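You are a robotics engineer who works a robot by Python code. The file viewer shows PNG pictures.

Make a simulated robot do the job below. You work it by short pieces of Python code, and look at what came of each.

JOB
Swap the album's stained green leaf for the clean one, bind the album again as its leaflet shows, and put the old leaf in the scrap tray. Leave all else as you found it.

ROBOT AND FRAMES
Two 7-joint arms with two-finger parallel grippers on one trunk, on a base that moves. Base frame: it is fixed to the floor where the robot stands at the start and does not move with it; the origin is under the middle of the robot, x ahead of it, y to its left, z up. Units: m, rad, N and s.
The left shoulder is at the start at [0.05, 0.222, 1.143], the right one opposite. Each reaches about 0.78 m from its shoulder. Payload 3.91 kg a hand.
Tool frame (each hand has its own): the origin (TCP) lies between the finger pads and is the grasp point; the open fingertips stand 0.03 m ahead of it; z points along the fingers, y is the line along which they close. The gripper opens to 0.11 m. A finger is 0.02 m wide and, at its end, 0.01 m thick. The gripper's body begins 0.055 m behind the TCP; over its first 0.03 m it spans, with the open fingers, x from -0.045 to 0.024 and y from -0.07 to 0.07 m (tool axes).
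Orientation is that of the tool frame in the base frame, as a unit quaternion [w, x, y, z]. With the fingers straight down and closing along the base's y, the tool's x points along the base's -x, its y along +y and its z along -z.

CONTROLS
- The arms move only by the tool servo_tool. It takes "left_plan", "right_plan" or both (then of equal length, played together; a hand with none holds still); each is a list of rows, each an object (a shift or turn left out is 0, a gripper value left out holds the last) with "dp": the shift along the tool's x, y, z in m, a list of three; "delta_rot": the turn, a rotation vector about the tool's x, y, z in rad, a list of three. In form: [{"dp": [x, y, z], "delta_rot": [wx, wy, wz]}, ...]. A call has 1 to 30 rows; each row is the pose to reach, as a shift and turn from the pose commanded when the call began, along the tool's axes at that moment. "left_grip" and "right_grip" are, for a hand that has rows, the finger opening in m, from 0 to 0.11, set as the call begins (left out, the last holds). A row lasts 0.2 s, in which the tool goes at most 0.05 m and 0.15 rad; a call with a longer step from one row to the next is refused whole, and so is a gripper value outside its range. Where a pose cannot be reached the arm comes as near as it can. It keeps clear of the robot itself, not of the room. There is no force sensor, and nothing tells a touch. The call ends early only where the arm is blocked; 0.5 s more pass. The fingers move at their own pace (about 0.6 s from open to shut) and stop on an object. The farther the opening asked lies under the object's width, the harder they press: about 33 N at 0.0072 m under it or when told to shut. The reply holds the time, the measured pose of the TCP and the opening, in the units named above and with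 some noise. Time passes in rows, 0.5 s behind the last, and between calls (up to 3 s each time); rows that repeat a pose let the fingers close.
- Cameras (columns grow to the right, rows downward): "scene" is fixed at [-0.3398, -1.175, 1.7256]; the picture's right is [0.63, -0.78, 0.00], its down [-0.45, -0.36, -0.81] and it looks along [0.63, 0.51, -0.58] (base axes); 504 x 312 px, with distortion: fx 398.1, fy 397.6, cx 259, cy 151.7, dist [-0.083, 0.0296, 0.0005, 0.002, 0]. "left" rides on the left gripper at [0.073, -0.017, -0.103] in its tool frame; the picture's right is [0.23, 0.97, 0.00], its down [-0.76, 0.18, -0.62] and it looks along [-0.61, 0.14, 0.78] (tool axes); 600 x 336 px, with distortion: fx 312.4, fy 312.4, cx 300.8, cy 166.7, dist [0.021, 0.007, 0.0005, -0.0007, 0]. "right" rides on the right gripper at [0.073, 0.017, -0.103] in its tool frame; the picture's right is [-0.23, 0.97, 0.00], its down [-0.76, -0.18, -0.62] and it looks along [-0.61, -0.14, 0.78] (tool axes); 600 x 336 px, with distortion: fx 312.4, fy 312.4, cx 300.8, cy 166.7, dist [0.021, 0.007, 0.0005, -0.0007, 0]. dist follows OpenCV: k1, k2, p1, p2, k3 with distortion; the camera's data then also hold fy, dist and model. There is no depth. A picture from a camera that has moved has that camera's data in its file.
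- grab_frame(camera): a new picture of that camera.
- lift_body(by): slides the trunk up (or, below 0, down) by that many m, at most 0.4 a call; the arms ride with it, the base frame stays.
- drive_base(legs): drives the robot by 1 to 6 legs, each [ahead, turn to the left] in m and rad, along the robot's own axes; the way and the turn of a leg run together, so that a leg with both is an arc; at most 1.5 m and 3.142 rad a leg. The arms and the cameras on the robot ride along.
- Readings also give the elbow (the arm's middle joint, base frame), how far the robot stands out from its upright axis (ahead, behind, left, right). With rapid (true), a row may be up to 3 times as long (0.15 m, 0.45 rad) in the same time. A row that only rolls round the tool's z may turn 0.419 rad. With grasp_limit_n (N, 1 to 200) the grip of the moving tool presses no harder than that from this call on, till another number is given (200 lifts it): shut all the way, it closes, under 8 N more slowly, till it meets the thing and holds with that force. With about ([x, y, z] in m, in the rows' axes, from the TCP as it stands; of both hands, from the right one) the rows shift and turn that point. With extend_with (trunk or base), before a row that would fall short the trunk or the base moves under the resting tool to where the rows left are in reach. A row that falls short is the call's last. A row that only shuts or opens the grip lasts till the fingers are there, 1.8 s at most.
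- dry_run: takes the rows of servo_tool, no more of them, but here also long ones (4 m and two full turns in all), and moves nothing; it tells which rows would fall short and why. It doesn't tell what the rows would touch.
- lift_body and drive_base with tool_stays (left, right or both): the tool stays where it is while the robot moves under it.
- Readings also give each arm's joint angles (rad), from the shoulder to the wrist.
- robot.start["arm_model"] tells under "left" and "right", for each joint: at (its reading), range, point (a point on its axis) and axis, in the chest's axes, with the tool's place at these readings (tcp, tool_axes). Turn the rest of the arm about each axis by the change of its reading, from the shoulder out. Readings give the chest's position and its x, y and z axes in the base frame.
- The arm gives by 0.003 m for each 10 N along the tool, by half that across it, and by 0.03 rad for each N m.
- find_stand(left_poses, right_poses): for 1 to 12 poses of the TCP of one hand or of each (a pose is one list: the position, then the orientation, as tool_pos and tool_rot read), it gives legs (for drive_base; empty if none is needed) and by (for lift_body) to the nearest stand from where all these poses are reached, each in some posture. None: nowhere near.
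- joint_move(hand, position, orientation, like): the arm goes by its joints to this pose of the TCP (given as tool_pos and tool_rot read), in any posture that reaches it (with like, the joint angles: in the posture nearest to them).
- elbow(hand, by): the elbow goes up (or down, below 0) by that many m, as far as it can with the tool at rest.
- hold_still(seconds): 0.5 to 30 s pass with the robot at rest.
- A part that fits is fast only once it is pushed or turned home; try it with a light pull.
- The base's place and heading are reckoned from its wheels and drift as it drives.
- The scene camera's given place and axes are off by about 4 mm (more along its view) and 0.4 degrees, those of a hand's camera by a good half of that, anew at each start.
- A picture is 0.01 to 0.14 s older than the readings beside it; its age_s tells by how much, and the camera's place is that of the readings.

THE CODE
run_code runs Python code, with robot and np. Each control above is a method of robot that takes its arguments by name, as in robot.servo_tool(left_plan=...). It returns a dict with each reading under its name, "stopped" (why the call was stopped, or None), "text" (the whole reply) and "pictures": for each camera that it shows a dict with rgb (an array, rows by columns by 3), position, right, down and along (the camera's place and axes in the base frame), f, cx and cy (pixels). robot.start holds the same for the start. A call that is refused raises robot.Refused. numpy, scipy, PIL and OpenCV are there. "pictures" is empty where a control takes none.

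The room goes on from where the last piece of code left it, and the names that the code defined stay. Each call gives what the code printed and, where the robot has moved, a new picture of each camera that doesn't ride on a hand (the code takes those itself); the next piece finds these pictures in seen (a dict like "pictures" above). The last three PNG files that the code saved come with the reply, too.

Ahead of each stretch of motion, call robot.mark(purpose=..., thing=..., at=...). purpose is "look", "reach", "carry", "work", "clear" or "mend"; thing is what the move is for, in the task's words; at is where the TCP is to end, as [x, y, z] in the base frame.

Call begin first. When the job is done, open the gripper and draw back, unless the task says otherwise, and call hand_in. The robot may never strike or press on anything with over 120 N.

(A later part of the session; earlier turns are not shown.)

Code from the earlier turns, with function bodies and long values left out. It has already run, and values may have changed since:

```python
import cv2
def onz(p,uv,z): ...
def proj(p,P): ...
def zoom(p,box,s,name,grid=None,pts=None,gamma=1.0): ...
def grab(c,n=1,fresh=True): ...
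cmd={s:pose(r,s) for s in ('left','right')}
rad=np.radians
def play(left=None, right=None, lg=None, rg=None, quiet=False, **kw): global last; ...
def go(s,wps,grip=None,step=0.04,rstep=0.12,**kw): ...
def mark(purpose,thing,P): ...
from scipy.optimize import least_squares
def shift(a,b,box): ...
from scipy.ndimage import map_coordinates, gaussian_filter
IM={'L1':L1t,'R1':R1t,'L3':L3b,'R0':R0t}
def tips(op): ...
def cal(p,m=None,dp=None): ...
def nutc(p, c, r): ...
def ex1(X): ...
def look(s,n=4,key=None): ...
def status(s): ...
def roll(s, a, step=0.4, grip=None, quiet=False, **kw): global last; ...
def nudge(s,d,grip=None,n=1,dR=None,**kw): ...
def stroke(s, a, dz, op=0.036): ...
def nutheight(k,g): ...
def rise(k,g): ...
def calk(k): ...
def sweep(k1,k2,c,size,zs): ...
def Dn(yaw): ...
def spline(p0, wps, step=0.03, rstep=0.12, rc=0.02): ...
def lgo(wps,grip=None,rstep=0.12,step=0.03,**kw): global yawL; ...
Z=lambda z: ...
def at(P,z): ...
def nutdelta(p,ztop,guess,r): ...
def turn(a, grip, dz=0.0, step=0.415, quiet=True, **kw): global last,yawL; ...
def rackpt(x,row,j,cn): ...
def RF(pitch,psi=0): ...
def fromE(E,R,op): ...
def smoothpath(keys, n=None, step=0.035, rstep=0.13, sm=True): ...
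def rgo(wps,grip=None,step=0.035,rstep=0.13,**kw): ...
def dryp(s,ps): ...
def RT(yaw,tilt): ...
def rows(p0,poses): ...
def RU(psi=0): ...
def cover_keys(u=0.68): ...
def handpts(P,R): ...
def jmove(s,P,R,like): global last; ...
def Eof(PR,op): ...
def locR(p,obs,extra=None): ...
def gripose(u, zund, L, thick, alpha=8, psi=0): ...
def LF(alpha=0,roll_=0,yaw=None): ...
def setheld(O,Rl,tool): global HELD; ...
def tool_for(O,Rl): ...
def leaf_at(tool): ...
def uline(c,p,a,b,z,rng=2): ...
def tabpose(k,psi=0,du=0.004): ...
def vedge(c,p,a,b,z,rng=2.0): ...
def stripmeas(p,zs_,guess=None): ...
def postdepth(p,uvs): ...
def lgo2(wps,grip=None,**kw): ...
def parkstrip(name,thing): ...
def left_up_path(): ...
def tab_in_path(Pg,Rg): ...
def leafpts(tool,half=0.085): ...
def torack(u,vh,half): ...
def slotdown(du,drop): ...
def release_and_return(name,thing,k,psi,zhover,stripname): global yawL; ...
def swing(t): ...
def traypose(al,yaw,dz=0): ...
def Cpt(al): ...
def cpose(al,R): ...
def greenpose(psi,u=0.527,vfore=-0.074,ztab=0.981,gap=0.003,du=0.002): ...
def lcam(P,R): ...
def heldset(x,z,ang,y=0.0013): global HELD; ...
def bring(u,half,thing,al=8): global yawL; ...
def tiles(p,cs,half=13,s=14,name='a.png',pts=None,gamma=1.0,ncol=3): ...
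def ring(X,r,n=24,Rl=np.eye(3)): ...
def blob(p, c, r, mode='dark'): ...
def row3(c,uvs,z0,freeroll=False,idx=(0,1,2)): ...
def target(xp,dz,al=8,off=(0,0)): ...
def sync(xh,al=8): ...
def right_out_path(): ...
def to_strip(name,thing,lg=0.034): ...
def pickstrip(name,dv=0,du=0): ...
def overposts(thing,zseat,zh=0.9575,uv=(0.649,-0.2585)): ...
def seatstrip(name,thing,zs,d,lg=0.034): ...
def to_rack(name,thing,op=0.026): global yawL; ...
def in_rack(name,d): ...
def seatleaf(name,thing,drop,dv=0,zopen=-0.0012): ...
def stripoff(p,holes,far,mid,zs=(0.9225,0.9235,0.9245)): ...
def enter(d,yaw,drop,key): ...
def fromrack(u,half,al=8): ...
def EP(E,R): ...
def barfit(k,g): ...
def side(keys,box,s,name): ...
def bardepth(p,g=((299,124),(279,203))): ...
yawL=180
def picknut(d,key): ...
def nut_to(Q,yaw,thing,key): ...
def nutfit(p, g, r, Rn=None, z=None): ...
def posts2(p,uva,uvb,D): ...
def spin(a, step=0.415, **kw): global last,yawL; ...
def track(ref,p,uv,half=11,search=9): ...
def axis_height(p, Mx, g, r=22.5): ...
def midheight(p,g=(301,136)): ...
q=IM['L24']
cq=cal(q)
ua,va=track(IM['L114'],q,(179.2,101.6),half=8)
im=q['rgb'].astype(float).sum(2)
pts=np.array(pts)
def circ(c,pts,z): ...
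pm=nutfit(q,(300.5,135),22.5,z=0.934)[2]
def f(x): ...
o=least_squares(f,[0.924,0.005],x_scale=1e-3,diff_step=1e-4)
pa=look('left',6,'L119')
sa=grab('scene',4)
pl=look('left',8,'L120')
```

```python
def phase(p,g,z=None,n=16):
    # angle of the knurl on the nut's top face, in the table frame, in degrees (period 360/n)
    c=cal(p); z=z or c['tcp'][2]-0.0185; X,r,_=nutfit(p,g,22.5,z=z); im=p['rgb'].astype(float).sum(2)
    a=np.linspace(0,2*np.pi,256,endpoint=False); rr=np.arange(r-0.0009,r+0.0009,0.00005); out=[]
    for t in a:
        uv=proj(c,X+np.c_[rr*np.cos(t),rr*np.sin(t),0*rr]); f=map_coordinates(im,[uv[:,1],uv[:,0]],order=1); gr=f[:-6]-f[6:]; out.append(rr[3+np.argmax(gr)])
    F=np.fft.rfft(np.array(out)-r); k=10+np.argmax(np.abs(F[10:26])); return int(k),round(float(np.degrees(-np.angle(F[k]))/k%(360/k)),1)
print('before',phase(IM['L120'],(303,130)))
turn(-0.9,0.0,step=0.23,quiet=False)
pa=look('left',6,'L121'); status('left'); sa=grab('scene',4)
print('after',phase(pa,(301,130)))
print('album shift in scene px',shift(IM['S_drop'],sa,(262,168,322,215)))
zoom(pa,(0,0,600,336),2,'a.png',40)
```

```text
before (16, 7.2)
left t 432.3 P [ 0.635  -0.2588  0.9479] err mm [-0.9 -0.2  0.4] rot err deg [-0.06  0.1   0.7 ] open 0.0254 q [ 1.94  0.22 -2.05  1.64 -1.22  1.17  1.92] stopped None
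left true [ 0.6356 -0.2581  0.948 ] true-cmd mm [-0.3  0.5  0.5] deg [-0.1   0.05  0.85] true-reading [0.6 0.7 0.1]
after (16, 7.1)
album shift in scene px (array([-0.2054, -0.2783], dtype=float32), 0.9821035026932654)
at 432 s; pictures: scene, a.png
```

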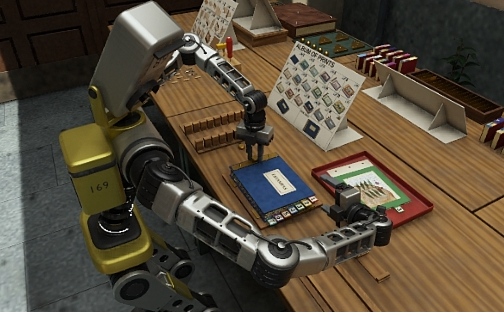

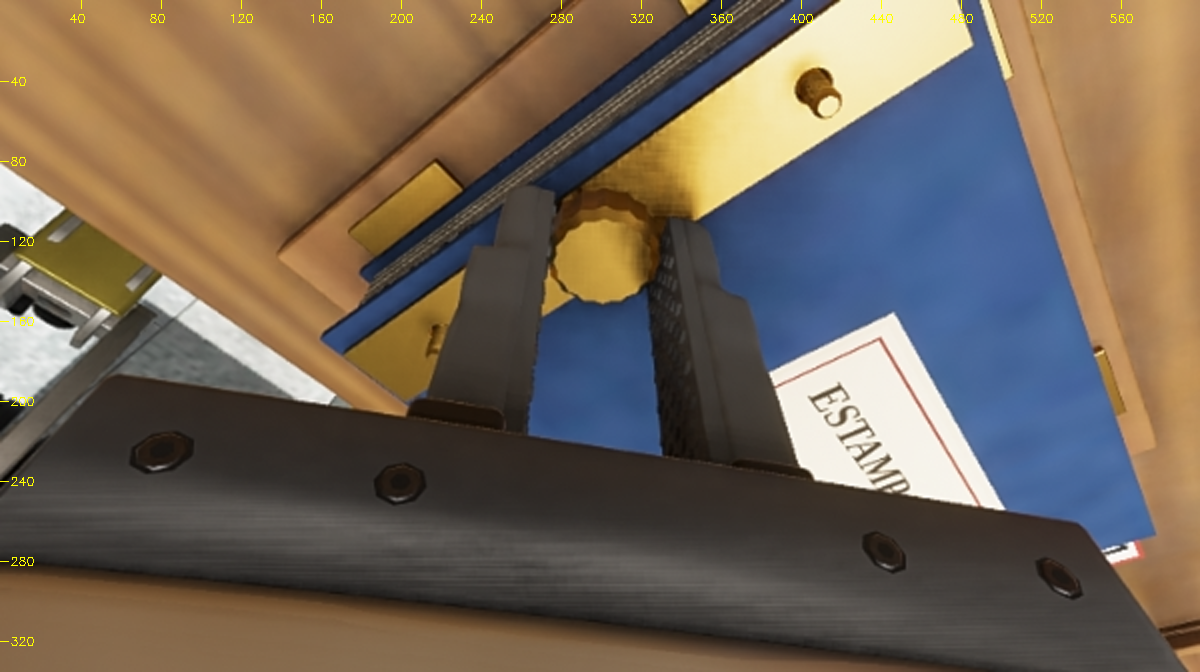

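```python
c=cal(IM['L111']); NT={2:onz(c,(283.5,171),0.877),0:onz(c,(323.5,30),0.877)}; print(NT)
def to_nut(k,done,thing,key):
    P,R=cmd['left']; Q=NT[k]+[0,-0.0015,0]
    mark('clear',done,at(P,0.972))
    play(left=[cmd['left']],lg=0.036,quiet=True)
    mark('reach',thing,at(Q,0.892))
    y0=yawL
    lgo([(at(P,0.972),y0+(180-y0)*0.1,0.016),(at(P*0.25+Q*0.75,0.972),y0+(180-y0)*0.85),(at(Q,0.945),180,0.025),(at(Q,0.913),180,0.016)],rstep=0.14)
    p=look('left',6,key); status('left'); zoom(p,(250,70,350,150),8,'a.png',10); return p
pl=to_nut(2,'middle knurled nut','far knurled nut','L122')
```

```text
{2: array([ 0.6608, -0.1021,  0.877 ]), 0: array([ 0.7396, -0.1034,  0.877 ])}
left t 435.6 P [ 0.6601 -0.1046  0.9156] err mm [-0.6 -0.9  2.6] rot err deg [0.07 0.25 0.04] open 0.036 q [ 1.88  0.63 -2.12  1.71 -1.36  1.18  0.92] stopped None
elbow [0.4834 0.0978 1.2107]
left true [ 0.6609 -0.1022  0.9154] true-cmd mm [0.1 1.5 2.4] deg [0.06 0.21 0.08] true-reading [ 0.7  2.4 -0.2]
at 436 s; pictures: scene, a.png
```

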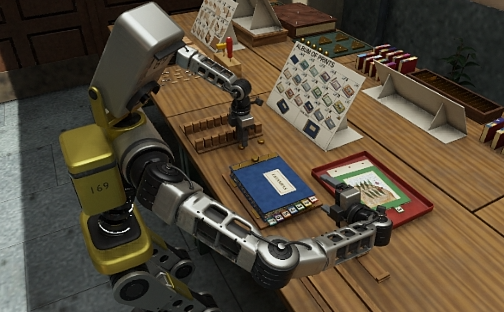

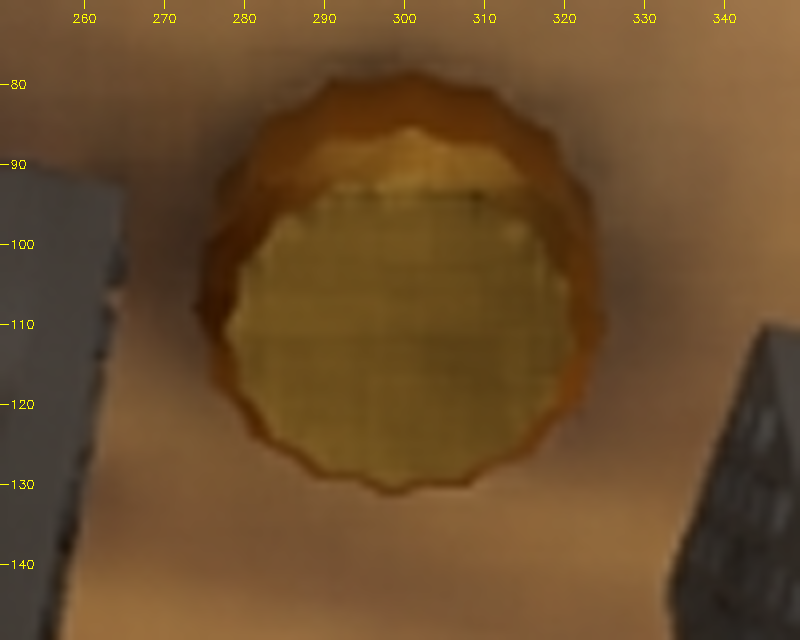

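```python
c=cal(pl); d=onz(c,(299.3,111.5),0.877)-c['tcp']; print((d*1000).round(1)); assert np.abs(d[:2]).max()<0.003
picknut(d[:2],'L123')
pl=nut_to(np.array([0.6922,-0.2587,0]),279,'far knurled nut','L124')
zoom(pl,(0,0,400,200),3,'a.png',20)
c=cal(pl); g=proj(c,[(0.5797,-0.2586,0.9243),(0.6357,-0.2583,0.9296)]); print(g)
tiles(pl,[g[0]],half=16,s=14,name='b.png',ncol=1); zoom(pl,(140,50,230,130),9,'c.png',10)
```

```text
[ -0.6   0.8 -38.4]
left t 437.3 P [ 0.6602 -0.1024  0.8929] err mm [-0.   0.4  1.1] rot err deg [-0.05  0.22  0.04] open 0.0251 q [ 1.83  0.62 -2.14  1.7  -1.4   1.14  0.92] stopped None
left true [ 0.6598 -0.1015  0.8927] true-cmd mm [-0.4  1.3  0.9] deg [-0.    0.2   0.13] true-reading [-0.4  0.8 -0.2]
left t 441.4 P [ 0.6916 -0.2599  0.9594] err mm [-0.6 -1.2  0.9] rot err deg [ 0.09 -0.31  0.03] open 0.025 q [ 1.96  0.12 -2.15  1.37 -1.05  1.18  2.71] stopped None
elbow [ 0.5236 -0.0442  1.2501]
left true [ 0.6911 -0.2583  0.9598] true-cmd mm [-1.1  0.4  1.3] deg [ 0.06 -0.34 -0.06] true-reading [-0.5  1.6  0.4]
[[ 44.5033  22.4426]
 [183.9113  78.0279]]
at 441 s; pictures: scene, a.png, b.png, c.png
```

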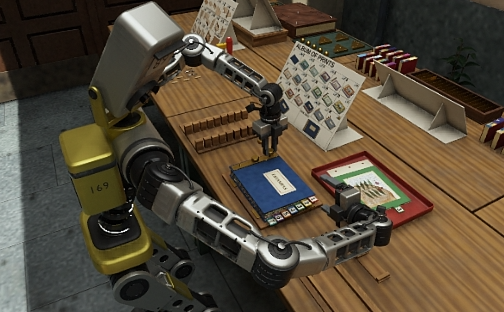

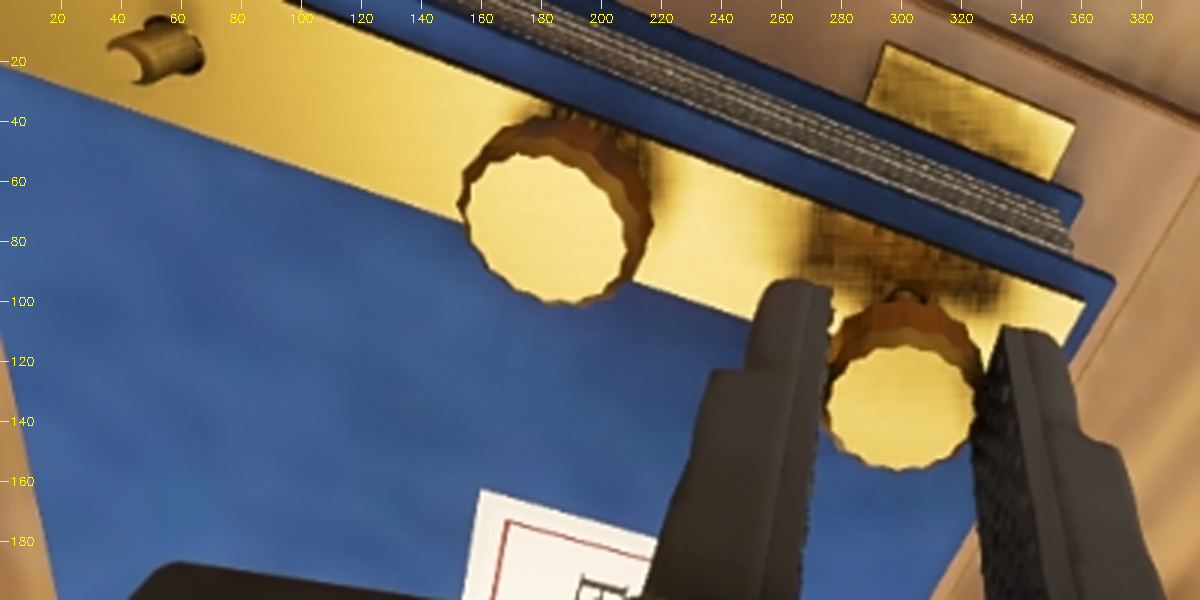

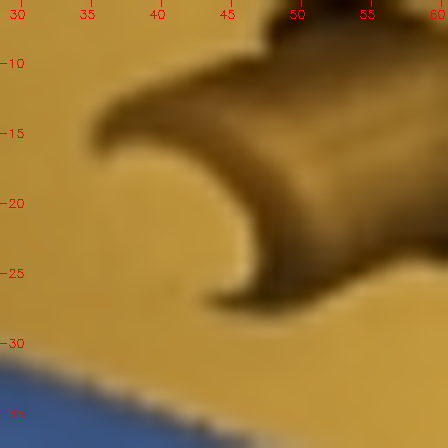

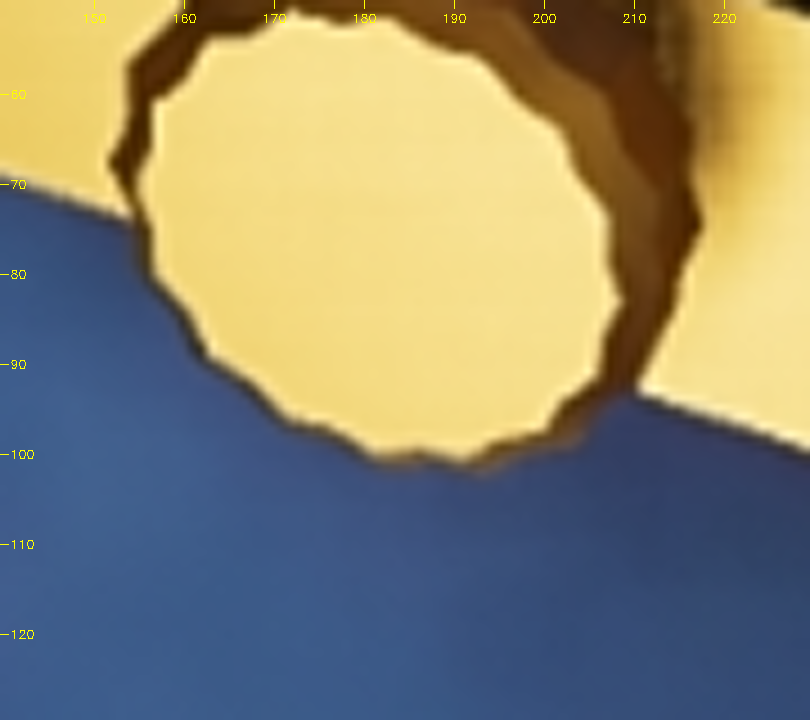

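```python
RN=0.01098; HT=0.00535
def outline(p,X,rng=3.0):
    # edge points of a nut's top face, searched near the projected circle round X
    c=cal(p); im=p['rgb'].astype(float).sum(2)
    for it in range(2):
        cen=proj(c,[X])[0]; pts=[]
        for q in proj(c,ring(X,RN,96)):
            L=np.linalg.norm(q-cen); d=(q-cen)/L; w=rng if it==0 else 2.0; ss=np.arange(L-w,L+w,0.1); xy=cen+ss[:,None]*d
            f=map_coordinates(im,[xy[:,1],xy[:,0]],order=1); g_=f[:-10]-f[10:]; i=np.argmax(g_)
            if g_[i]>25: pts.append(cen+ss[i+5]*d)
        pts=np.array(pts); x=circ(c,pts,X[2]); X=np.array([x[0],x[1],X[2]])
    return pts
def farpost(p,un,gm):
    c=cal(p); pm=outline(p,onz(c,gm,0.9296)); o=c['position'][2]; z=0.924
    for it in range(4):
        A=onz(c,un,z)[:2]; x=circ(c,pm,z+HT); z=o-(o-z)*0.056/np.linalg.norm(x[:2]-A)
    A=onz(c,un,z)[:2]; x=circ(c,pm,z+HT); print('  mid nut radius',round(x[2]*1000,2),'row yaw',round(np.degrees(np.arctan2(*(x[:2]-A)[::-1])),2))
    return np.r_[2*x[:2]-A,z],pm
p=IM['L124']; c=cal(p)
F,pm=farpost(p,(41.2,21.2),(181.8,76))
Tn,_,pn=nutfit(p,(300,135.5),22.5,Rn=RN)
print('far post',F,'nut top rel tcp',((Tn-c['tcp'])*1000).round(1),'post - nut mm',((F-Tn)*1000).round(2))
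for dz in (-0.016,-0.017,-0.018): print(dz,((F-nutfit(p,(300,135.5),22.5,z=c['tcp'][2]+dz)[0])*1000).round(2))
zoom(p,(140,35,340,165),6,'a.png',10,pts=np.vstack([pm,pn]))
```

```text
mid nut radius 11.01 row yaw 0.51
far post [ 0.691  -0.2572  0.925 ] nut top rel tcp [  0.2  -1.6 -17.3] post - nut mm [ -0.38   2.65 -17.5 ]
-0.016 [ -0.05   1.84 -18.83]
-0.017 [ -0.3    2.45 -17.83]
-0.018 [ -0.55   3.05 -16.83]
at 441 s; pictures: a.png
```

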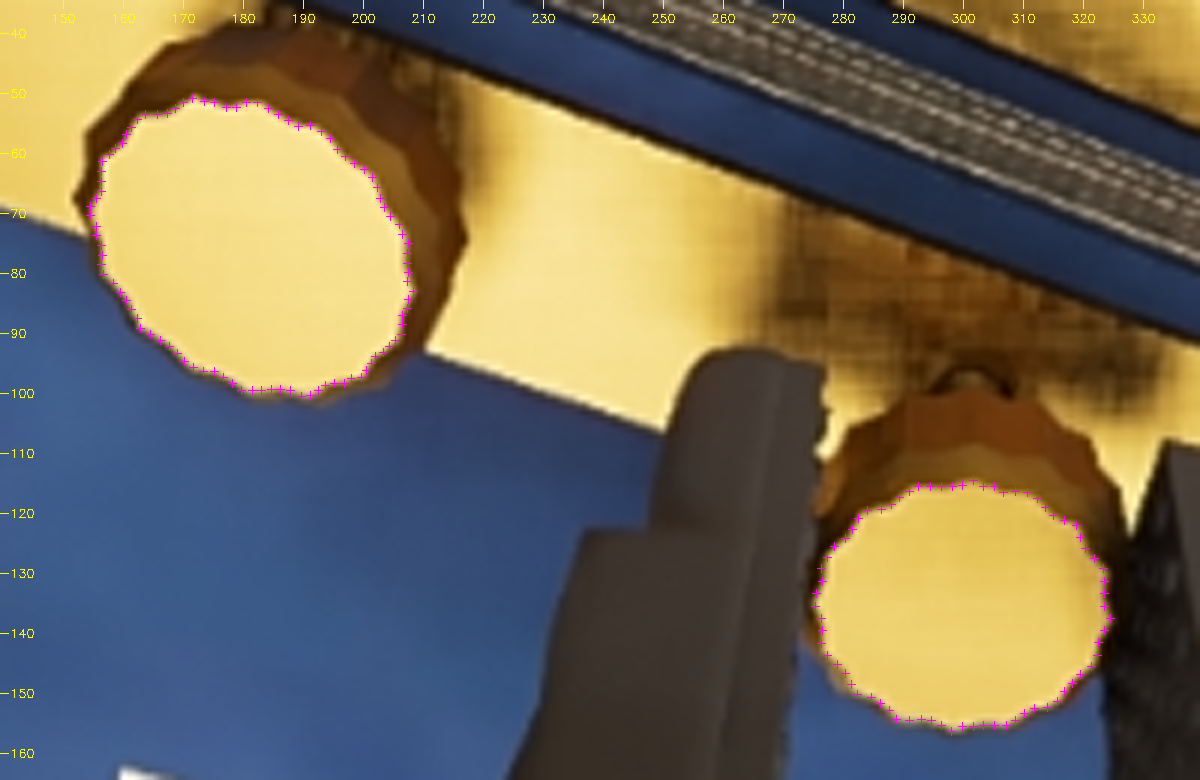

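```python
P,R=cmd['left']; P=P+[-0.0003,0.0023,0]
play(left=[(P,R),(P+[0,0,-0.001],R),(at(P,0.9543),R),(at(P,0.951),R),(at(P,0.948),R)])
pl=look('left',6,'L125'); status('left')
print('nut shift in fingers px',shift(IM['L124'],pl,(277,112,324,160)))
def farheight(p,g=(300,135.5)):
    c=cal(p); c0=cal(IM['L124']); un0=np.array([41.2,21.2]); pred=proj(c,[onz(c0,un0,0.925)])[0]
    A=cv2.cvtColor(IM['L124']['rgb'],cv2.COLOR_RGB2GRAY)[12:31,32:51]; x,y=np.round(pred).astype(int); x0,y0=max(x-17,0),max(y-17,0)
    B=cv2.cvtColor(p['rgb'],cv2.COLOR_RGB2GRAY)[y0:y+18,x0:x+18]; up=lambda a:cv2.resize(a,None,fx=8,fy=8,interpolation=cv2.INTER_CUBIC)
    _,v,_,l=cv2.minMaxLoc(cv2.matchTemplate(up(B),up(A),cv2.TM_CCOEFF_NORMED)); un=un0-[32,12]+[x0,y0]+np.array(l)/8
    gm=proj(c,[onz(c0,(181.8,76),0.9303)])[0]+(un-pred)*0.9
    F,pm=farpost(p,un,gm); h,rr,e=axis_height(p,F,g)
    print('nut top over post tops mm',round(h*1000,2),'radius',round(rr*1000,2),'side miss',round(e*1000,2),'match',round(v,2),'post - tcp mm',((F-c['tcp'])*1000).round(1))
    zoom(p,(0,0,400,200),3,'a.png',20,pts=np.vstack([pm[::4],[un]])); return h
farheight(pl)
```

```text
left t 442.6 P [ 0.6904 -0.2561  0.9513] err mm [-1.5  0.3  3.3] rot err deg [ 0.09 -0.31 -0.22] open 0.025 q [ 1.95  0.13 -2.15  1.38 -1.06  1.16  2.71] stopped None
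left true [ 0.6913 -0.2551  0.9503] true-cmd mm [-0.6  1.3  2.3] deg [ 0.1  -0.22 -0.11] true-reading [ 0.9  1.  -1. ]
nut shift in fingers px (array([ 0.0216, -0.0062], dtype=float32), 0.9923716113612471)
  mid nut radius 10.96 row yaw 0.45
nut top over post tops mm 9.25 radius 10.95 side miss 0.27 match 0.97 post - tcp mm [  0.4  -1.4 -26.4]
at 443 s; pictures: scene, a.png
```

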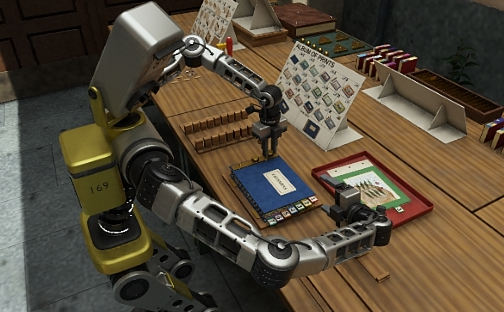

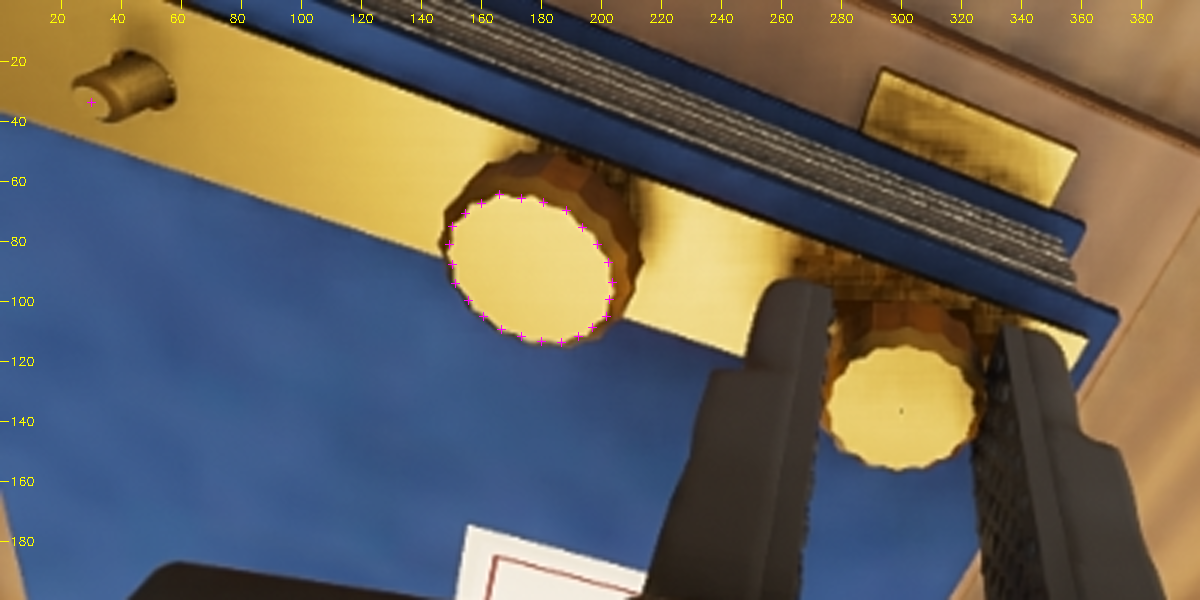

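```python
mark('work','far knurled nut',cmd['left'][0])
spin(-5.6)
turn(5.6,0.036)
pl=look('left',6,'L126'); status('left'); farheight(pl,(301,134))
```

```text
left t 445.9 P [ 0.6902 -0.2572  0.9502] err mm [-1.7 -0.8  2.2] rot err deg [-0.09  0.13  0.18] open 0.025 q [ 1.67  0.23 -1.74  1.38 -1.44  1.44 -2.79] stopped None
left true [ 0.6912 -0.2563  0.9481] true-cmd mm [-0.7  0.1  0.1] deg [-0.03 -0.16  0.22] true-reading [-1.3  0.6 -0.2]
  mid nut radius 10.99 row yaw 1.19
nut top over post tops mm 8.57 radius 11.02 side miss 0.02 match 0.94 post - tcp mm [ -0.2  -0.6 -24.5]
at 450 s; pictures: scene, a.png
```

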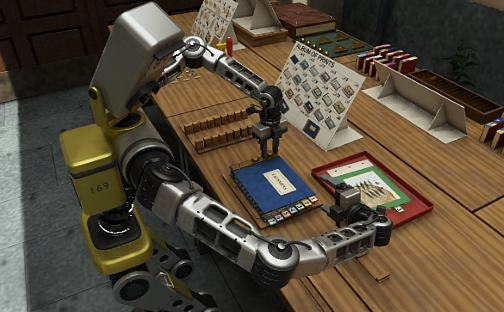

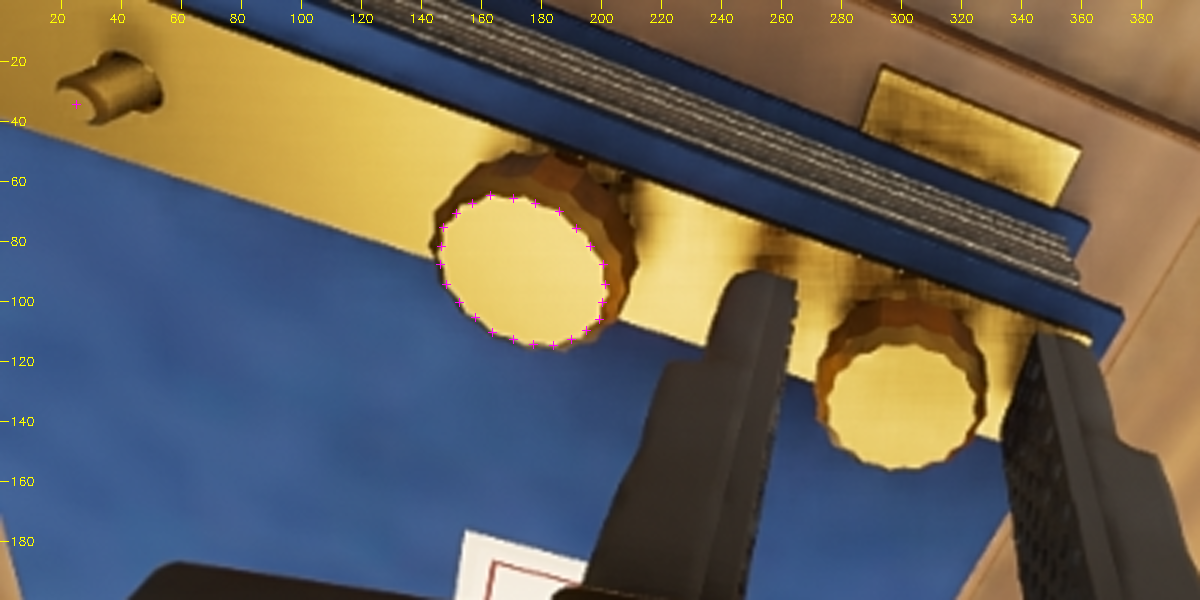

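```python
for i in range(3):
    turn(-5.6,0.0,quiet=False)
    turn(5.6,0.036)
    pl=look('left',6,'L127_%d'%i); h=farheight(pl,(301,133-i))
    if i<2: assert h>0.0062
```

```text
left t 453.3 P [ 0.6906 -0.2577  0.9484] err mm [-1.3 -1.3  0.4] rot err deg [ 0.04  0.23 -0.24] open 0.0246 q [ 1.67  0.23 -1.75  1.37 -1.44  1.44 -2.8 ] stopped None
  mid nut radius 10.99 row yaw 0.61
nut top over post tops mm 7.82 radius 10.96 side miss 0.11 match 0.96 post - tcp mm [ -0.5  -0.8 -24.8]
left t 460.7 P [ 0.6912 -0.2576  0.9483] err mm [-0.7 -1.2  0.3] rot err deg [-0.08  0.24 -0.08] open 0.0246 q [ 1.68  0.23 -1.75  1.37 -1.43  1.44 -2.8 ] stopped None
  mid nut radius 10.98 row yaw 0.93
nut top over post tops mm 6.88 radius 10.99 side miss 0.2 match 0.94 post - tcp mm [  0.4  -0.5 -24.3]
left t 468.0 P [ 0.6903 -0.258   0.9482] err mm [-1.6 -1.6  0.2] rot err deg [ 0.06  0.34 -0.08] open 0.0246 q [ 1.66  0.23 -1.72  1.37 -1.45  1.46 -2.79] stopped None
  mid nut radius 10.95 row yaw 0.84
nut top over post tops mm 5.72 radius 10.94 side miss 0.42 match 0.94 post - tcp mm [  0.7  -1.1 -23.3]
at 472 s; pictures: scene, a.png
```

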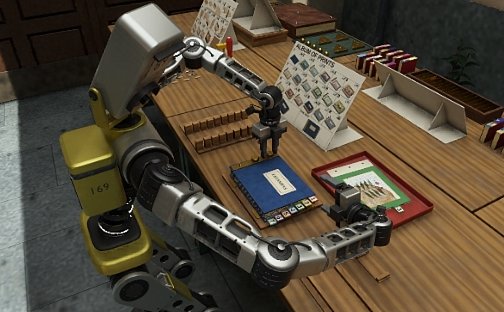

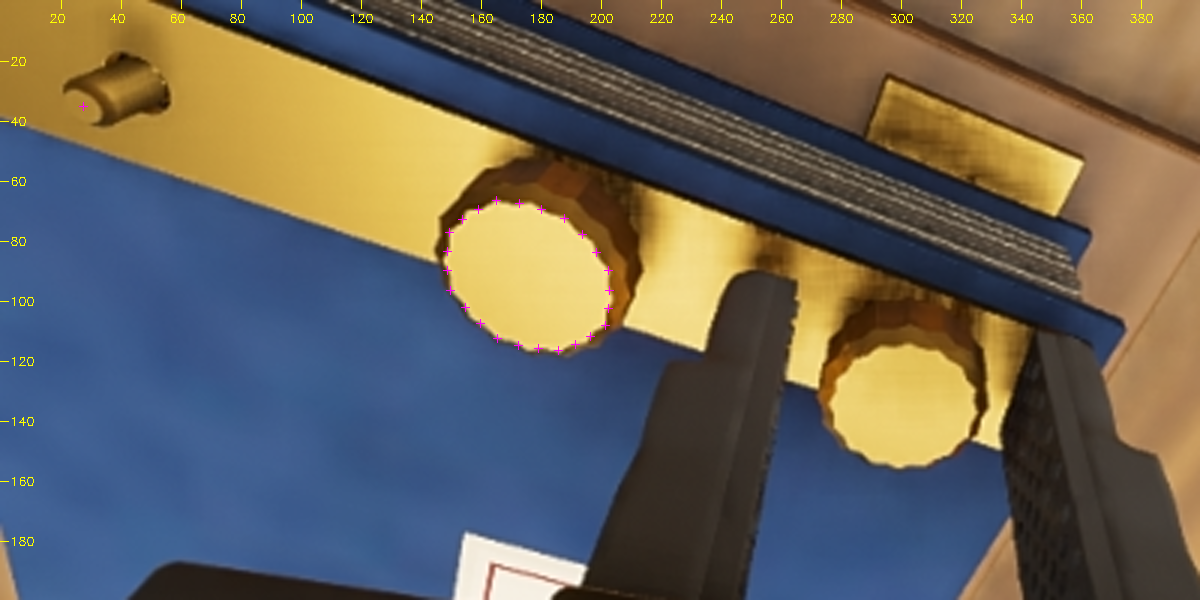

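```python
turn(-3.3,0.0,quiet=False)
pa=look('left',6,'L128'); status('left'); print('phase',phase(pa,(301,131)))
spin(-0.58,step=0.2)
pb=look('left',6,'L129'); status('left'); print('phase',phase(pb,(301,131))); sa=grab('scene',4)
print('album shift in scene px',shift(IM['S_drop'],sa,(262,178,322,215)))
side(['L128','L129'],(200,40,400,200),3,'a.png')
```

```text
left t 474.8 P [ 0.691  -0.2573  0.9483] err mm [-0.9 -0.9  0.3] rot err deg [-0.1   0.06  0.39] open 0.0255 q [ 1.75  0.22 -1.84  1.37 -1.35  1.38 -0.5 ] stopped None
left true [ 0.6919 -0.2557  0.9477] true-cmd mm [ 0.   0.7 -0.3] deg [0.03 0.06 0.36] true-reading [ 1.   1.5 -0.6]
phase (16, 15.6)
left t 475.7 P [ 0.6925 -0.2562  0.9502] err mm [0.6 0.2 2.2] rot err deg [ 0.07 -0.09  0.39] open 0.0251 q [ 1.72  0.22 -1.8   1.37 -1.39  1.41 -1.07] stopped None
left true [ 0.6929 -0.2554  0.9494] true-cmd mm [1.  1.  1.4] deg [ 0.03 -0.16  0.56] true-reading [ 0.3  0.7 -0.8]
phase (16, 15.1)
album shift in scene px (array([-0.2038, -0.3158], dtype=float32), 0.9723591703847364)
at 476 s; pictures: scene, a.png
```

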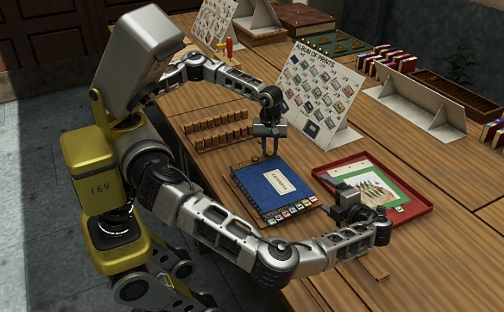

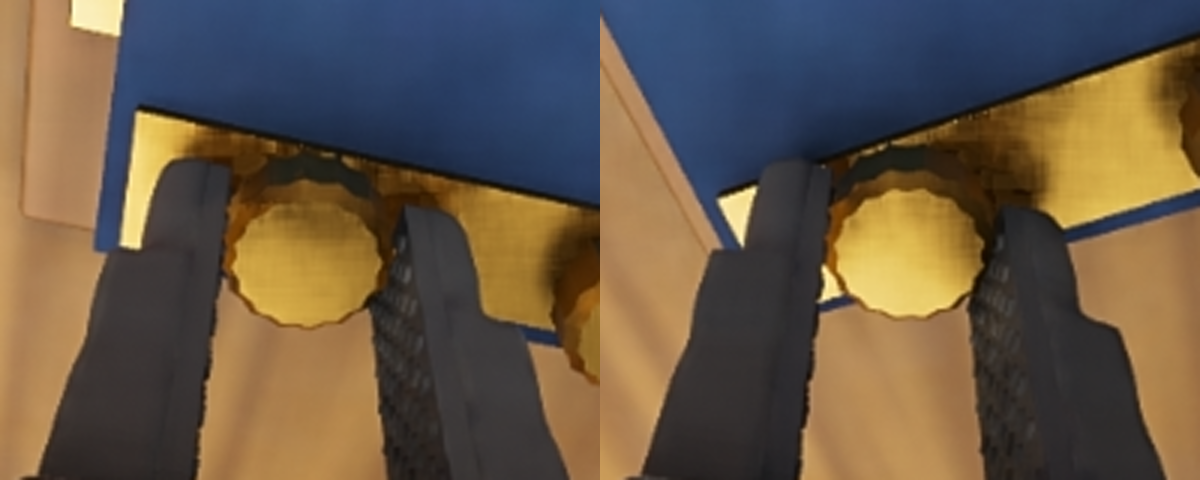

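```python
print(yawL)
pl=to_nut(0,'far knurled nut','near knurled nut','L130')
```

```text
56.69237548924061
left t 480.4 P [ 0.7397 -0.1031  0.9137] err mm [0.1 1.8 0.7] rot err deg [-0.09 -0.14 -0.18] open 0.0357 q [ 1.74  0.48 -2.    1.28 -1.31  1.28  0.68] stopped None
elbow [0.5134 0.0575 1.178 ]
left true [ 0.7407 -0.0994  0.9134] true-cmd mm [1.1 5.5 0.4] deg [-0.15 -0.07  0.  ] true-reading [ 1.   3.6 -0.3]
at 480 s; pictures: scene, a.png
```

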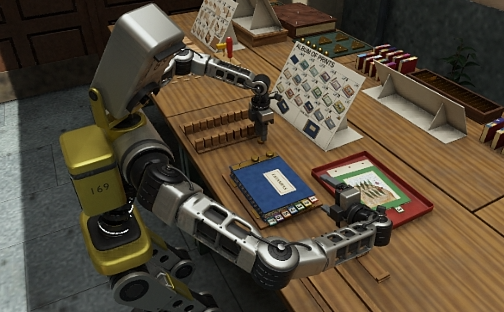

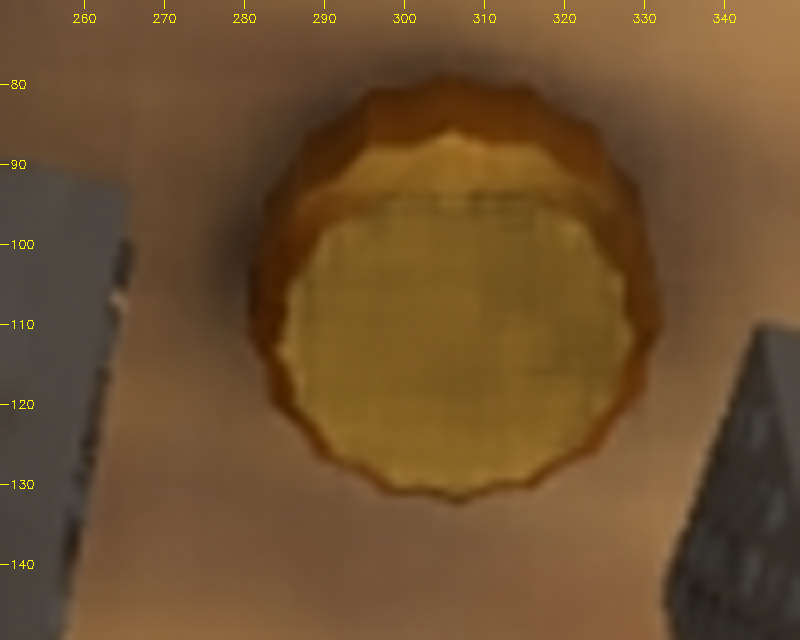

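```python
c=cal(pl); d=onz(c,(306.3,112.2),0.877)-c['tcp']; print((d*1000).round(1)); assert np.abs(d[:2]).max()<0.0045
P,R=cmd['left']; P=P+np.array([d[0]-0.001,d[1]*0.75,0])
go('left',[(at(P,0.9085),R,0.006),(at(P,0.897),R,0.009),(at(P,0.8918),R,0.005)],quiet=True)
r=play(left=[cmd['left']],lg=0.0); look('left',6,'L131'); status('left'); assert 0.022<r['left_opening']<0.026
Q=np.array([0.5805,-0.258,0]); P=cmd['left'][0]; mark('carry','near knurled nut',at(Q,0.949))
lgo([(at(P,0.925),182,0.02),(at(P*0.8+Q*0.2,0.968),200),(at(Q,0.976),261),(at(Q,0.9598),261,0.006)],rstep=0.14)
pl=look('left',6,'L132'); status('left')
c=cal(pl); print(proj(c,[(0.6357,-0.2577,0.9298),(0.6917,-0.257,0.9298)]))
zoom(pl,(250,60,590,190),4,'a.png',10)
```

```text
[  1.1  -2.6 -36.4]
left t 482.3 P [ 0.7398 -0.1084  0.8933] err mm [ 0.1 -1.5  1.5] rot err deg [-0.09 -0.14 -0.18] open 0.0254 q [ 1.7   0.46 -2.01  1.26 -1.33  1.25  0.69] stopped None
left true [ 0.741  -0.106   0.8933] true-cmd mm [1.3 0.9 1.5] deg [-0.24 -0.06 -0.09] true-reading [1.2 2.4 0. ]
left t 485.8 P [ 0.5802 -0.2576  0.9598] err mm [-0.3  0.4  0. ] rot err deg [0.16 0.02 0.15] open 0.0254 q [ 2.05  0.26 -2.07  1.88 -1.2   1.11  2.79] stopped None
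elbow [ 0.5103 -0.0071  1.2731]
left true [ 0.5806 -0.2572  0.9599] true-cmd mm [0.1 0.8 0.1] deg [ 0.05 -0.09  0.1 ] true-reading [0.4 0.4 0.1]
[[412.2195 127.2628]
 [524.2963 132.7359]]
at 486 s; pictures: scene, a.png
```

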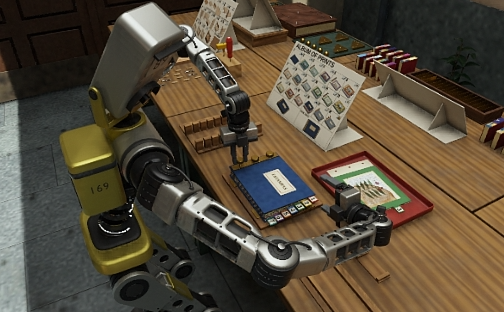

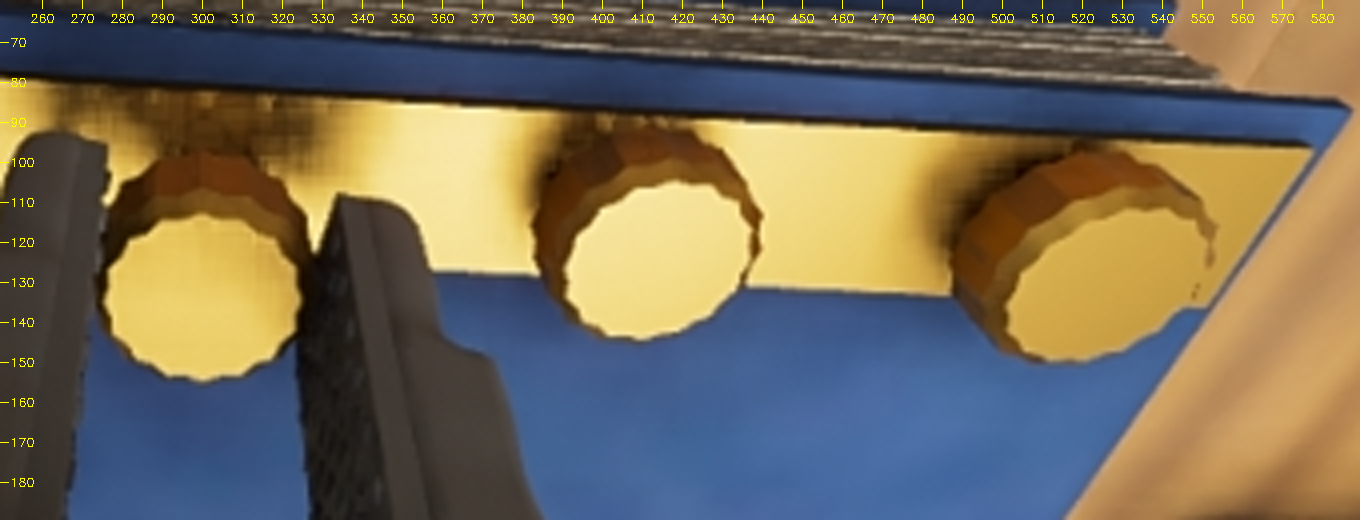

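```python
def nearpost(p,gm,gf):
    c=cal(p); o=c['position'][2]; z=0.9298
    pm=outline(p,onz(c,gm,z)); pf=outline(p,onz(c,gf,z))
    def cfix(pts,z,r):
        X=np.array([onz(c,u_,z) for u_ in pts])[:,:2]
        return least_squares(lambda x:(np.linalg.norm(X-x,axis=1)-r)*1000,circ(c,pts,z)[:2],loss='soft_l1',f_scale=0.2,x_scale=1e-3).x
    for it in range(4):
        m=circ(c,pm,z); f=cfix(pf,z,m[2]); z=o-(o-z)*0.056/np.linalg.norm(m[:2]-f)
    m=circ(c,pm,z); f=cfix(pf,z,m[2]); print('  mid nut radius',round(m[2]*1000,2),'row yaw',round(np.degrees(np.arctan2(*(f-m[:2])[::-1])),2))
    return np.r_[2*m[:2]-f,z-HT],pm,pf
p=IM['L132']; c=cal(p)
F,pm,pf=nearpost(p,(414.3,124.6),(525.5,130.5))
Tn,_,pn=nutfit(p,(300,134),22.5,Rn=RN)
print('near post',F,'nut top rel tcp',((Tn-c['tcp'])*1000).round(1),'post - nut mm',((F-Tn)*1000).round(2))
for dz in (-0.017,-0.018,-0.019): print(dz,((F-nutfit(p,(300,134),22.5,z=c['tcp'][2]+dz)[0])*1000).round(2))
zoom(p,(260,90,570,170),4,'a.png',10,pts=np.vstack([pm[::2],pf[::2],pn[::2]]))
```

```text
mid nut radius 11.04 row yaw 0.3
near post [ 0.5803 -0.2571  0.9242] nut top rel tcp [ -0.3  -0.9 -17.6] post - nut mm [ -0.02   1.   -18.1 ]
-0.017 [  0.01   0.65 -18.65]
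-0.018 [ -0.04   1.29 -17.65]
-0.019 [ -0.08   1.93 -16.65]
at 486 s; pictures: a.png
```

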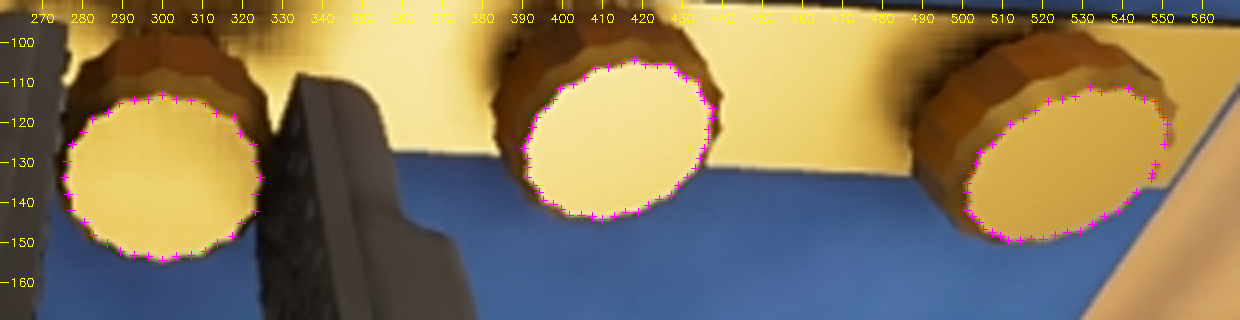

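```python
P,R=cmd['left']; P=P+[0,0.0007,0]
play(left=[(P+[0,0,-0.0005],R),(at(P,0.9555),R),(at(P,0.952),R),(at(P,0.9482),R)])
pl=look('left',6,'L133'); status('left')
print('nut shift in fingers px',shift(IM['L132'],pl,(277,110,324,158)))
def nearheight(p,g=(300,134)):
    c=cal(p); c0=cal(IM['L132'])
    pred=proj(c,[onz(c0,(414.3,124.6),0.9296),onz(c0,(525.5,130.5),0.9296)])
    gm=nutc(p,pred[0],22)[0]; x=circ(c,outline(p,onz(c,pred[0],0.9296),rng=4.0),0.9296); gm=proj(c,[(x[0],x[1],0.9296)])[0]
    F,pm,pf=nearpost(p,gm,pred[1]+(gm-pred[0])); h,rr,e=axis_height(p,F,g)
    print('nut top over post tops mm',round(h*1000,2),'radius',round(rr*1000,2),'side miss',round(e*1000,2),'post - tcp mm',((F-c['tcp'])*1000).round(1))
    zoom(p,(250,80,590,180),4,'a.png',10,pts=np.vstack([pm[::3],pf[::3]])); return h
nearheight(pl)
```

```text
left t 487.0 P [ 0.5792 -0.2574  0.9524] err mm [-1.3 -0.1  4.2] rot err deg [ 0.09 -0.07  0.15] open 0.0254 q [ 2.03  0.25 -2.08  1.88 -1.22  1.1   2.8 ] stopped None
left true [ 0.5796 -0.2583  0.9527] true-cmd mm [-0.9 -1.   4.5] deg [0.03 0.02 0.08] true-reading [ 0.4 -0.9  0.3]
nut shift in fingers px (array([ 0.0118, -0.1085], dtype=float32), 0.9939245023587391)
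  mid nut radius 11.04 row yaw 0.4
nut top over post tops mm 9.5 radius 11.03 side miss 0.06 post - tcp mm [ -0.2  -1.2 -27.5]
at 487 s; pictures: scene, a.png
```

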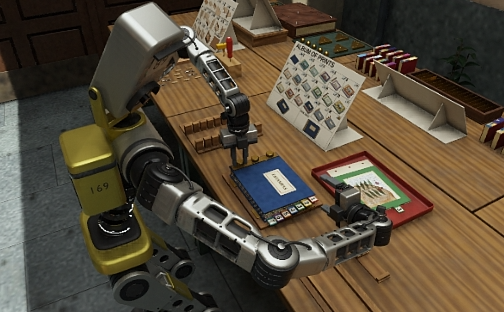

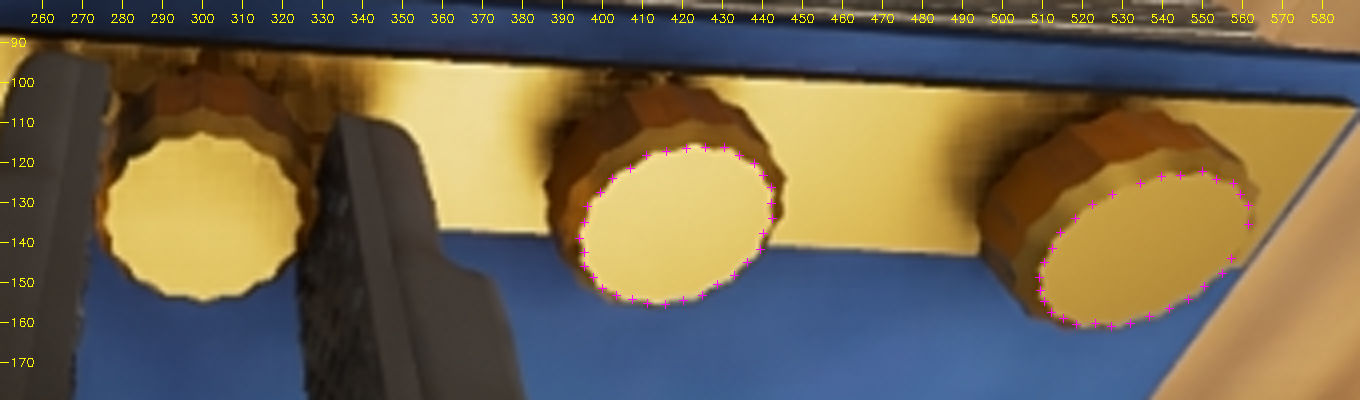

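```python
mark('work','near knurled nut',cmd['left'][0])
spin(-5.6)
turn(5.6,0.036)
pl=look('left',6,'L134'); status('left'); nearheight(pl,(301,135))
```

```text
left t 490.2 P [ 0.5797 -0.2577  0.9506] err mm [-0.8 -0.4  2.4] rot err deg [-0.04  0.25  0.31] open 0.0253 q [ 1.72  0.36 -1.74  1.88 -1.47  1.41 -2.73] stopped None
left true [ 0.5789 -0.2564  0.9482] true-cmd mm [-1.6  0.9 -0. ] deg [ 0.02 -0.09 -0.02] true-reading [-2.1  1.4 -0.7]
  mid nut radius 10.99 row yaw 0.3
nut top over post tops mm 8.44 radius 11.0 side miss 0.05 post - tcp mm [ -1.1  -0.8 -24.6]
at 494 s; pictures: scene, a.png
```

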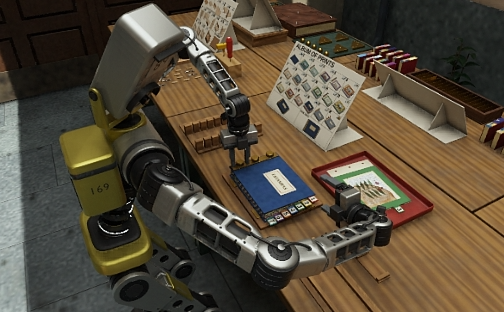

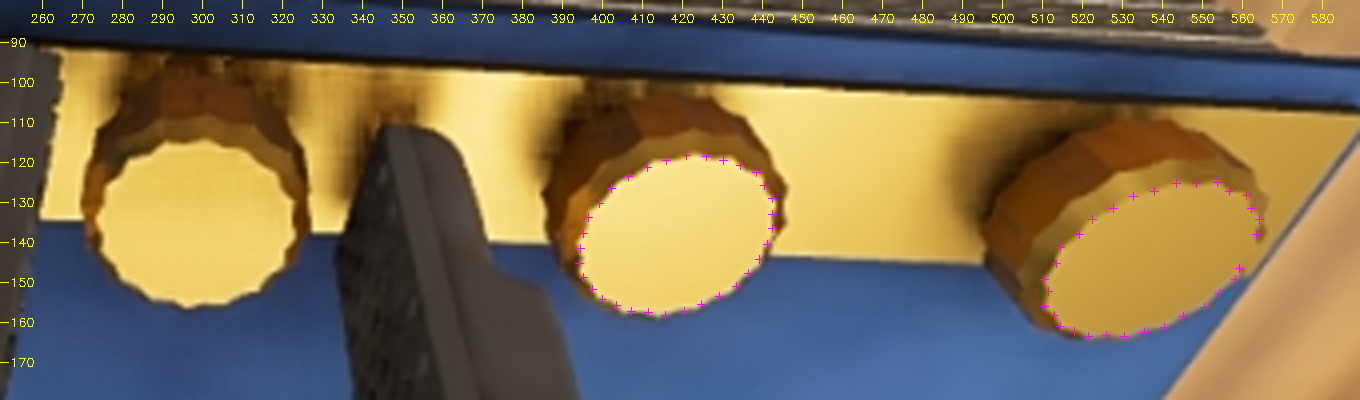

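```python
for i in range(3):
    turn(-5.6,0.0,quiet=False)
    turn(5.6,0.036)
    pl=look('left',6,'L135_%d'%i); h=nearheight(pl,(299,134-i))
    if i<2: assert h>0.0062
```

```text
left t 497.6 P [ 0.5782 -0.2576  0.9498] err mm [-2.3 -0.3  1.6] rot err deg [-0.14  0.29  0.15] open 0.025 q [ 1.74  0.36 -1.76  1.88 -1.46  1.4  -2.73] stopped None
  mid nut radius 10.98 row yaw 0.65
nut top over post tops mm 7.53 radius 10.92 side miss 0.22 post - tcp mm [ -0.4   0.1 -24.2]
left t 505.0 P [ 0.5794 -0.259   0.9503] err mm [-1.1 -1.7  2.1] rot err deg [-0.07  0.14 -0.33] open 0.0246 q [ 1.71  0.36 -1.74  1.88 -1.48  1.42 -2.74] stopped None
  mid nut radius 10.98 row yaw 0.19
nut top over post tops mm 6.73 radius 10.96 side miss 0.15 post - tcp mm [  0.1   0.4 -24.2]
left t 512.6 P [ 0.5797 -0.2594  0.9479] err mm [-0.8 -2.1 -0.3] rot err deg [-0.14  0.29 -0.33] open 0.0249 q [ 1.74  0.35 -1.75  1.88 -1.46  1.4  -2.74] stopped None
  mid nut radius 11.01 row yaw 0.58
nut top over post tops mm 5.82 radius 10.98 side miss 0.08 post - tcp mm [ -0.3  -0.5 -24.4]
at 516 s; pictures: scene, a.png
```

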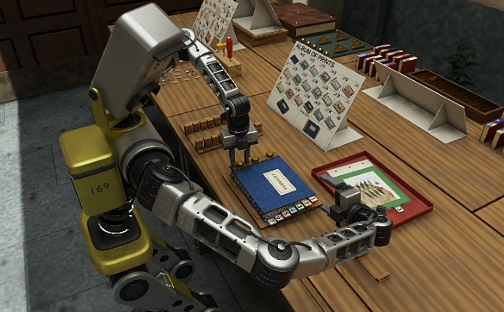

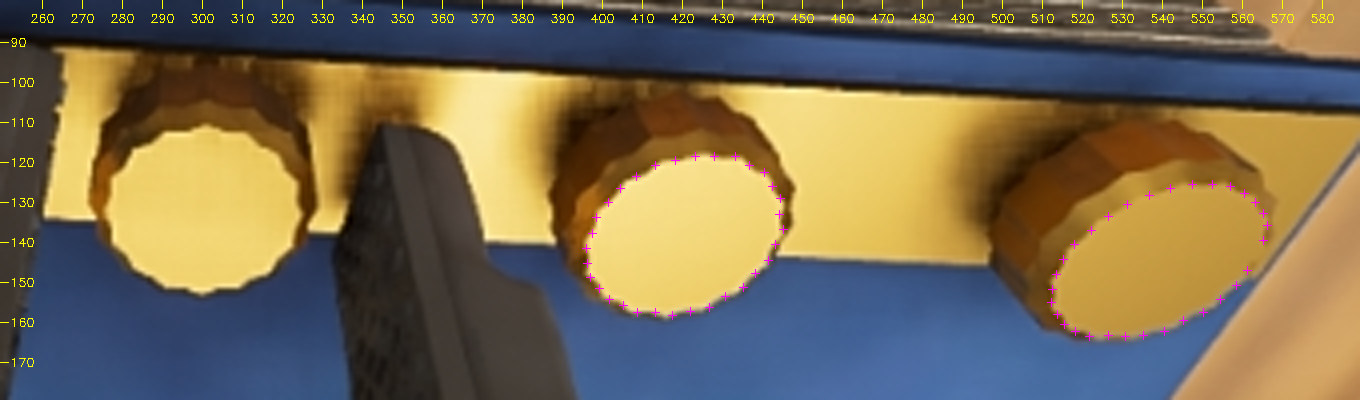

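```python
turn(-3.3,0.0,quiet=False)
pa=look('left',6,'L136'); status('left'); print('phase',phase(pa,(301,131)))
spin(-0.58,step=0.2)
pb=look('left',6,'L137'); status('left'); print('phase',phase(pb,(301,131))); sa=grab('scene',4)
print('album shift in scene px',shift(IM['S_drop'],sa,(262,178,322,215)))
side(['L136','L137'],(200,40,400,200),3,'a.png'); print(yawL)
```

```text
left t 518.9 P [ 0.5812 -0.2578  0.9485] err mm [ 0.7 -0.5  0.3] rot err deg [0.   0.   0.47] open 0.0258 q [ 1.8   0.34 -1.83  1.88 -1.42  1.34 -0.44] stopped None
left true [ 0.581  -0.2542  0.9474] true-cmd mm [ 0.5  3.1 -0.8] deg [0.04 0.05 0.41] true-reading [-0.2  3.6 -1.1]
phase (16, 2.4)
left t 519.9 P [ 0.5808 -0.258   0.9474] err mm [ 0.3 -0.7 -0.8] rot err deg [-0.06  0.1   0.41] open 0.0252 q [ 1.78  0.35 -1.81  1.88 -1.43  1.35 -1.02] stopped None
left true [ 0.5808 -0.2564  0.9485] true-cmd mm [0.3 0.9 0.3] deg [-0.1   0.03  0.39] true-reading [0.  1.6 1.1]
phase (16, 2.6)
album shift in scene px (array([-0.1557, -0.2762], dtype=float32), 0.9706642813312536)
38.69237548924061
at 520 s; pictures: scene, a.png
```

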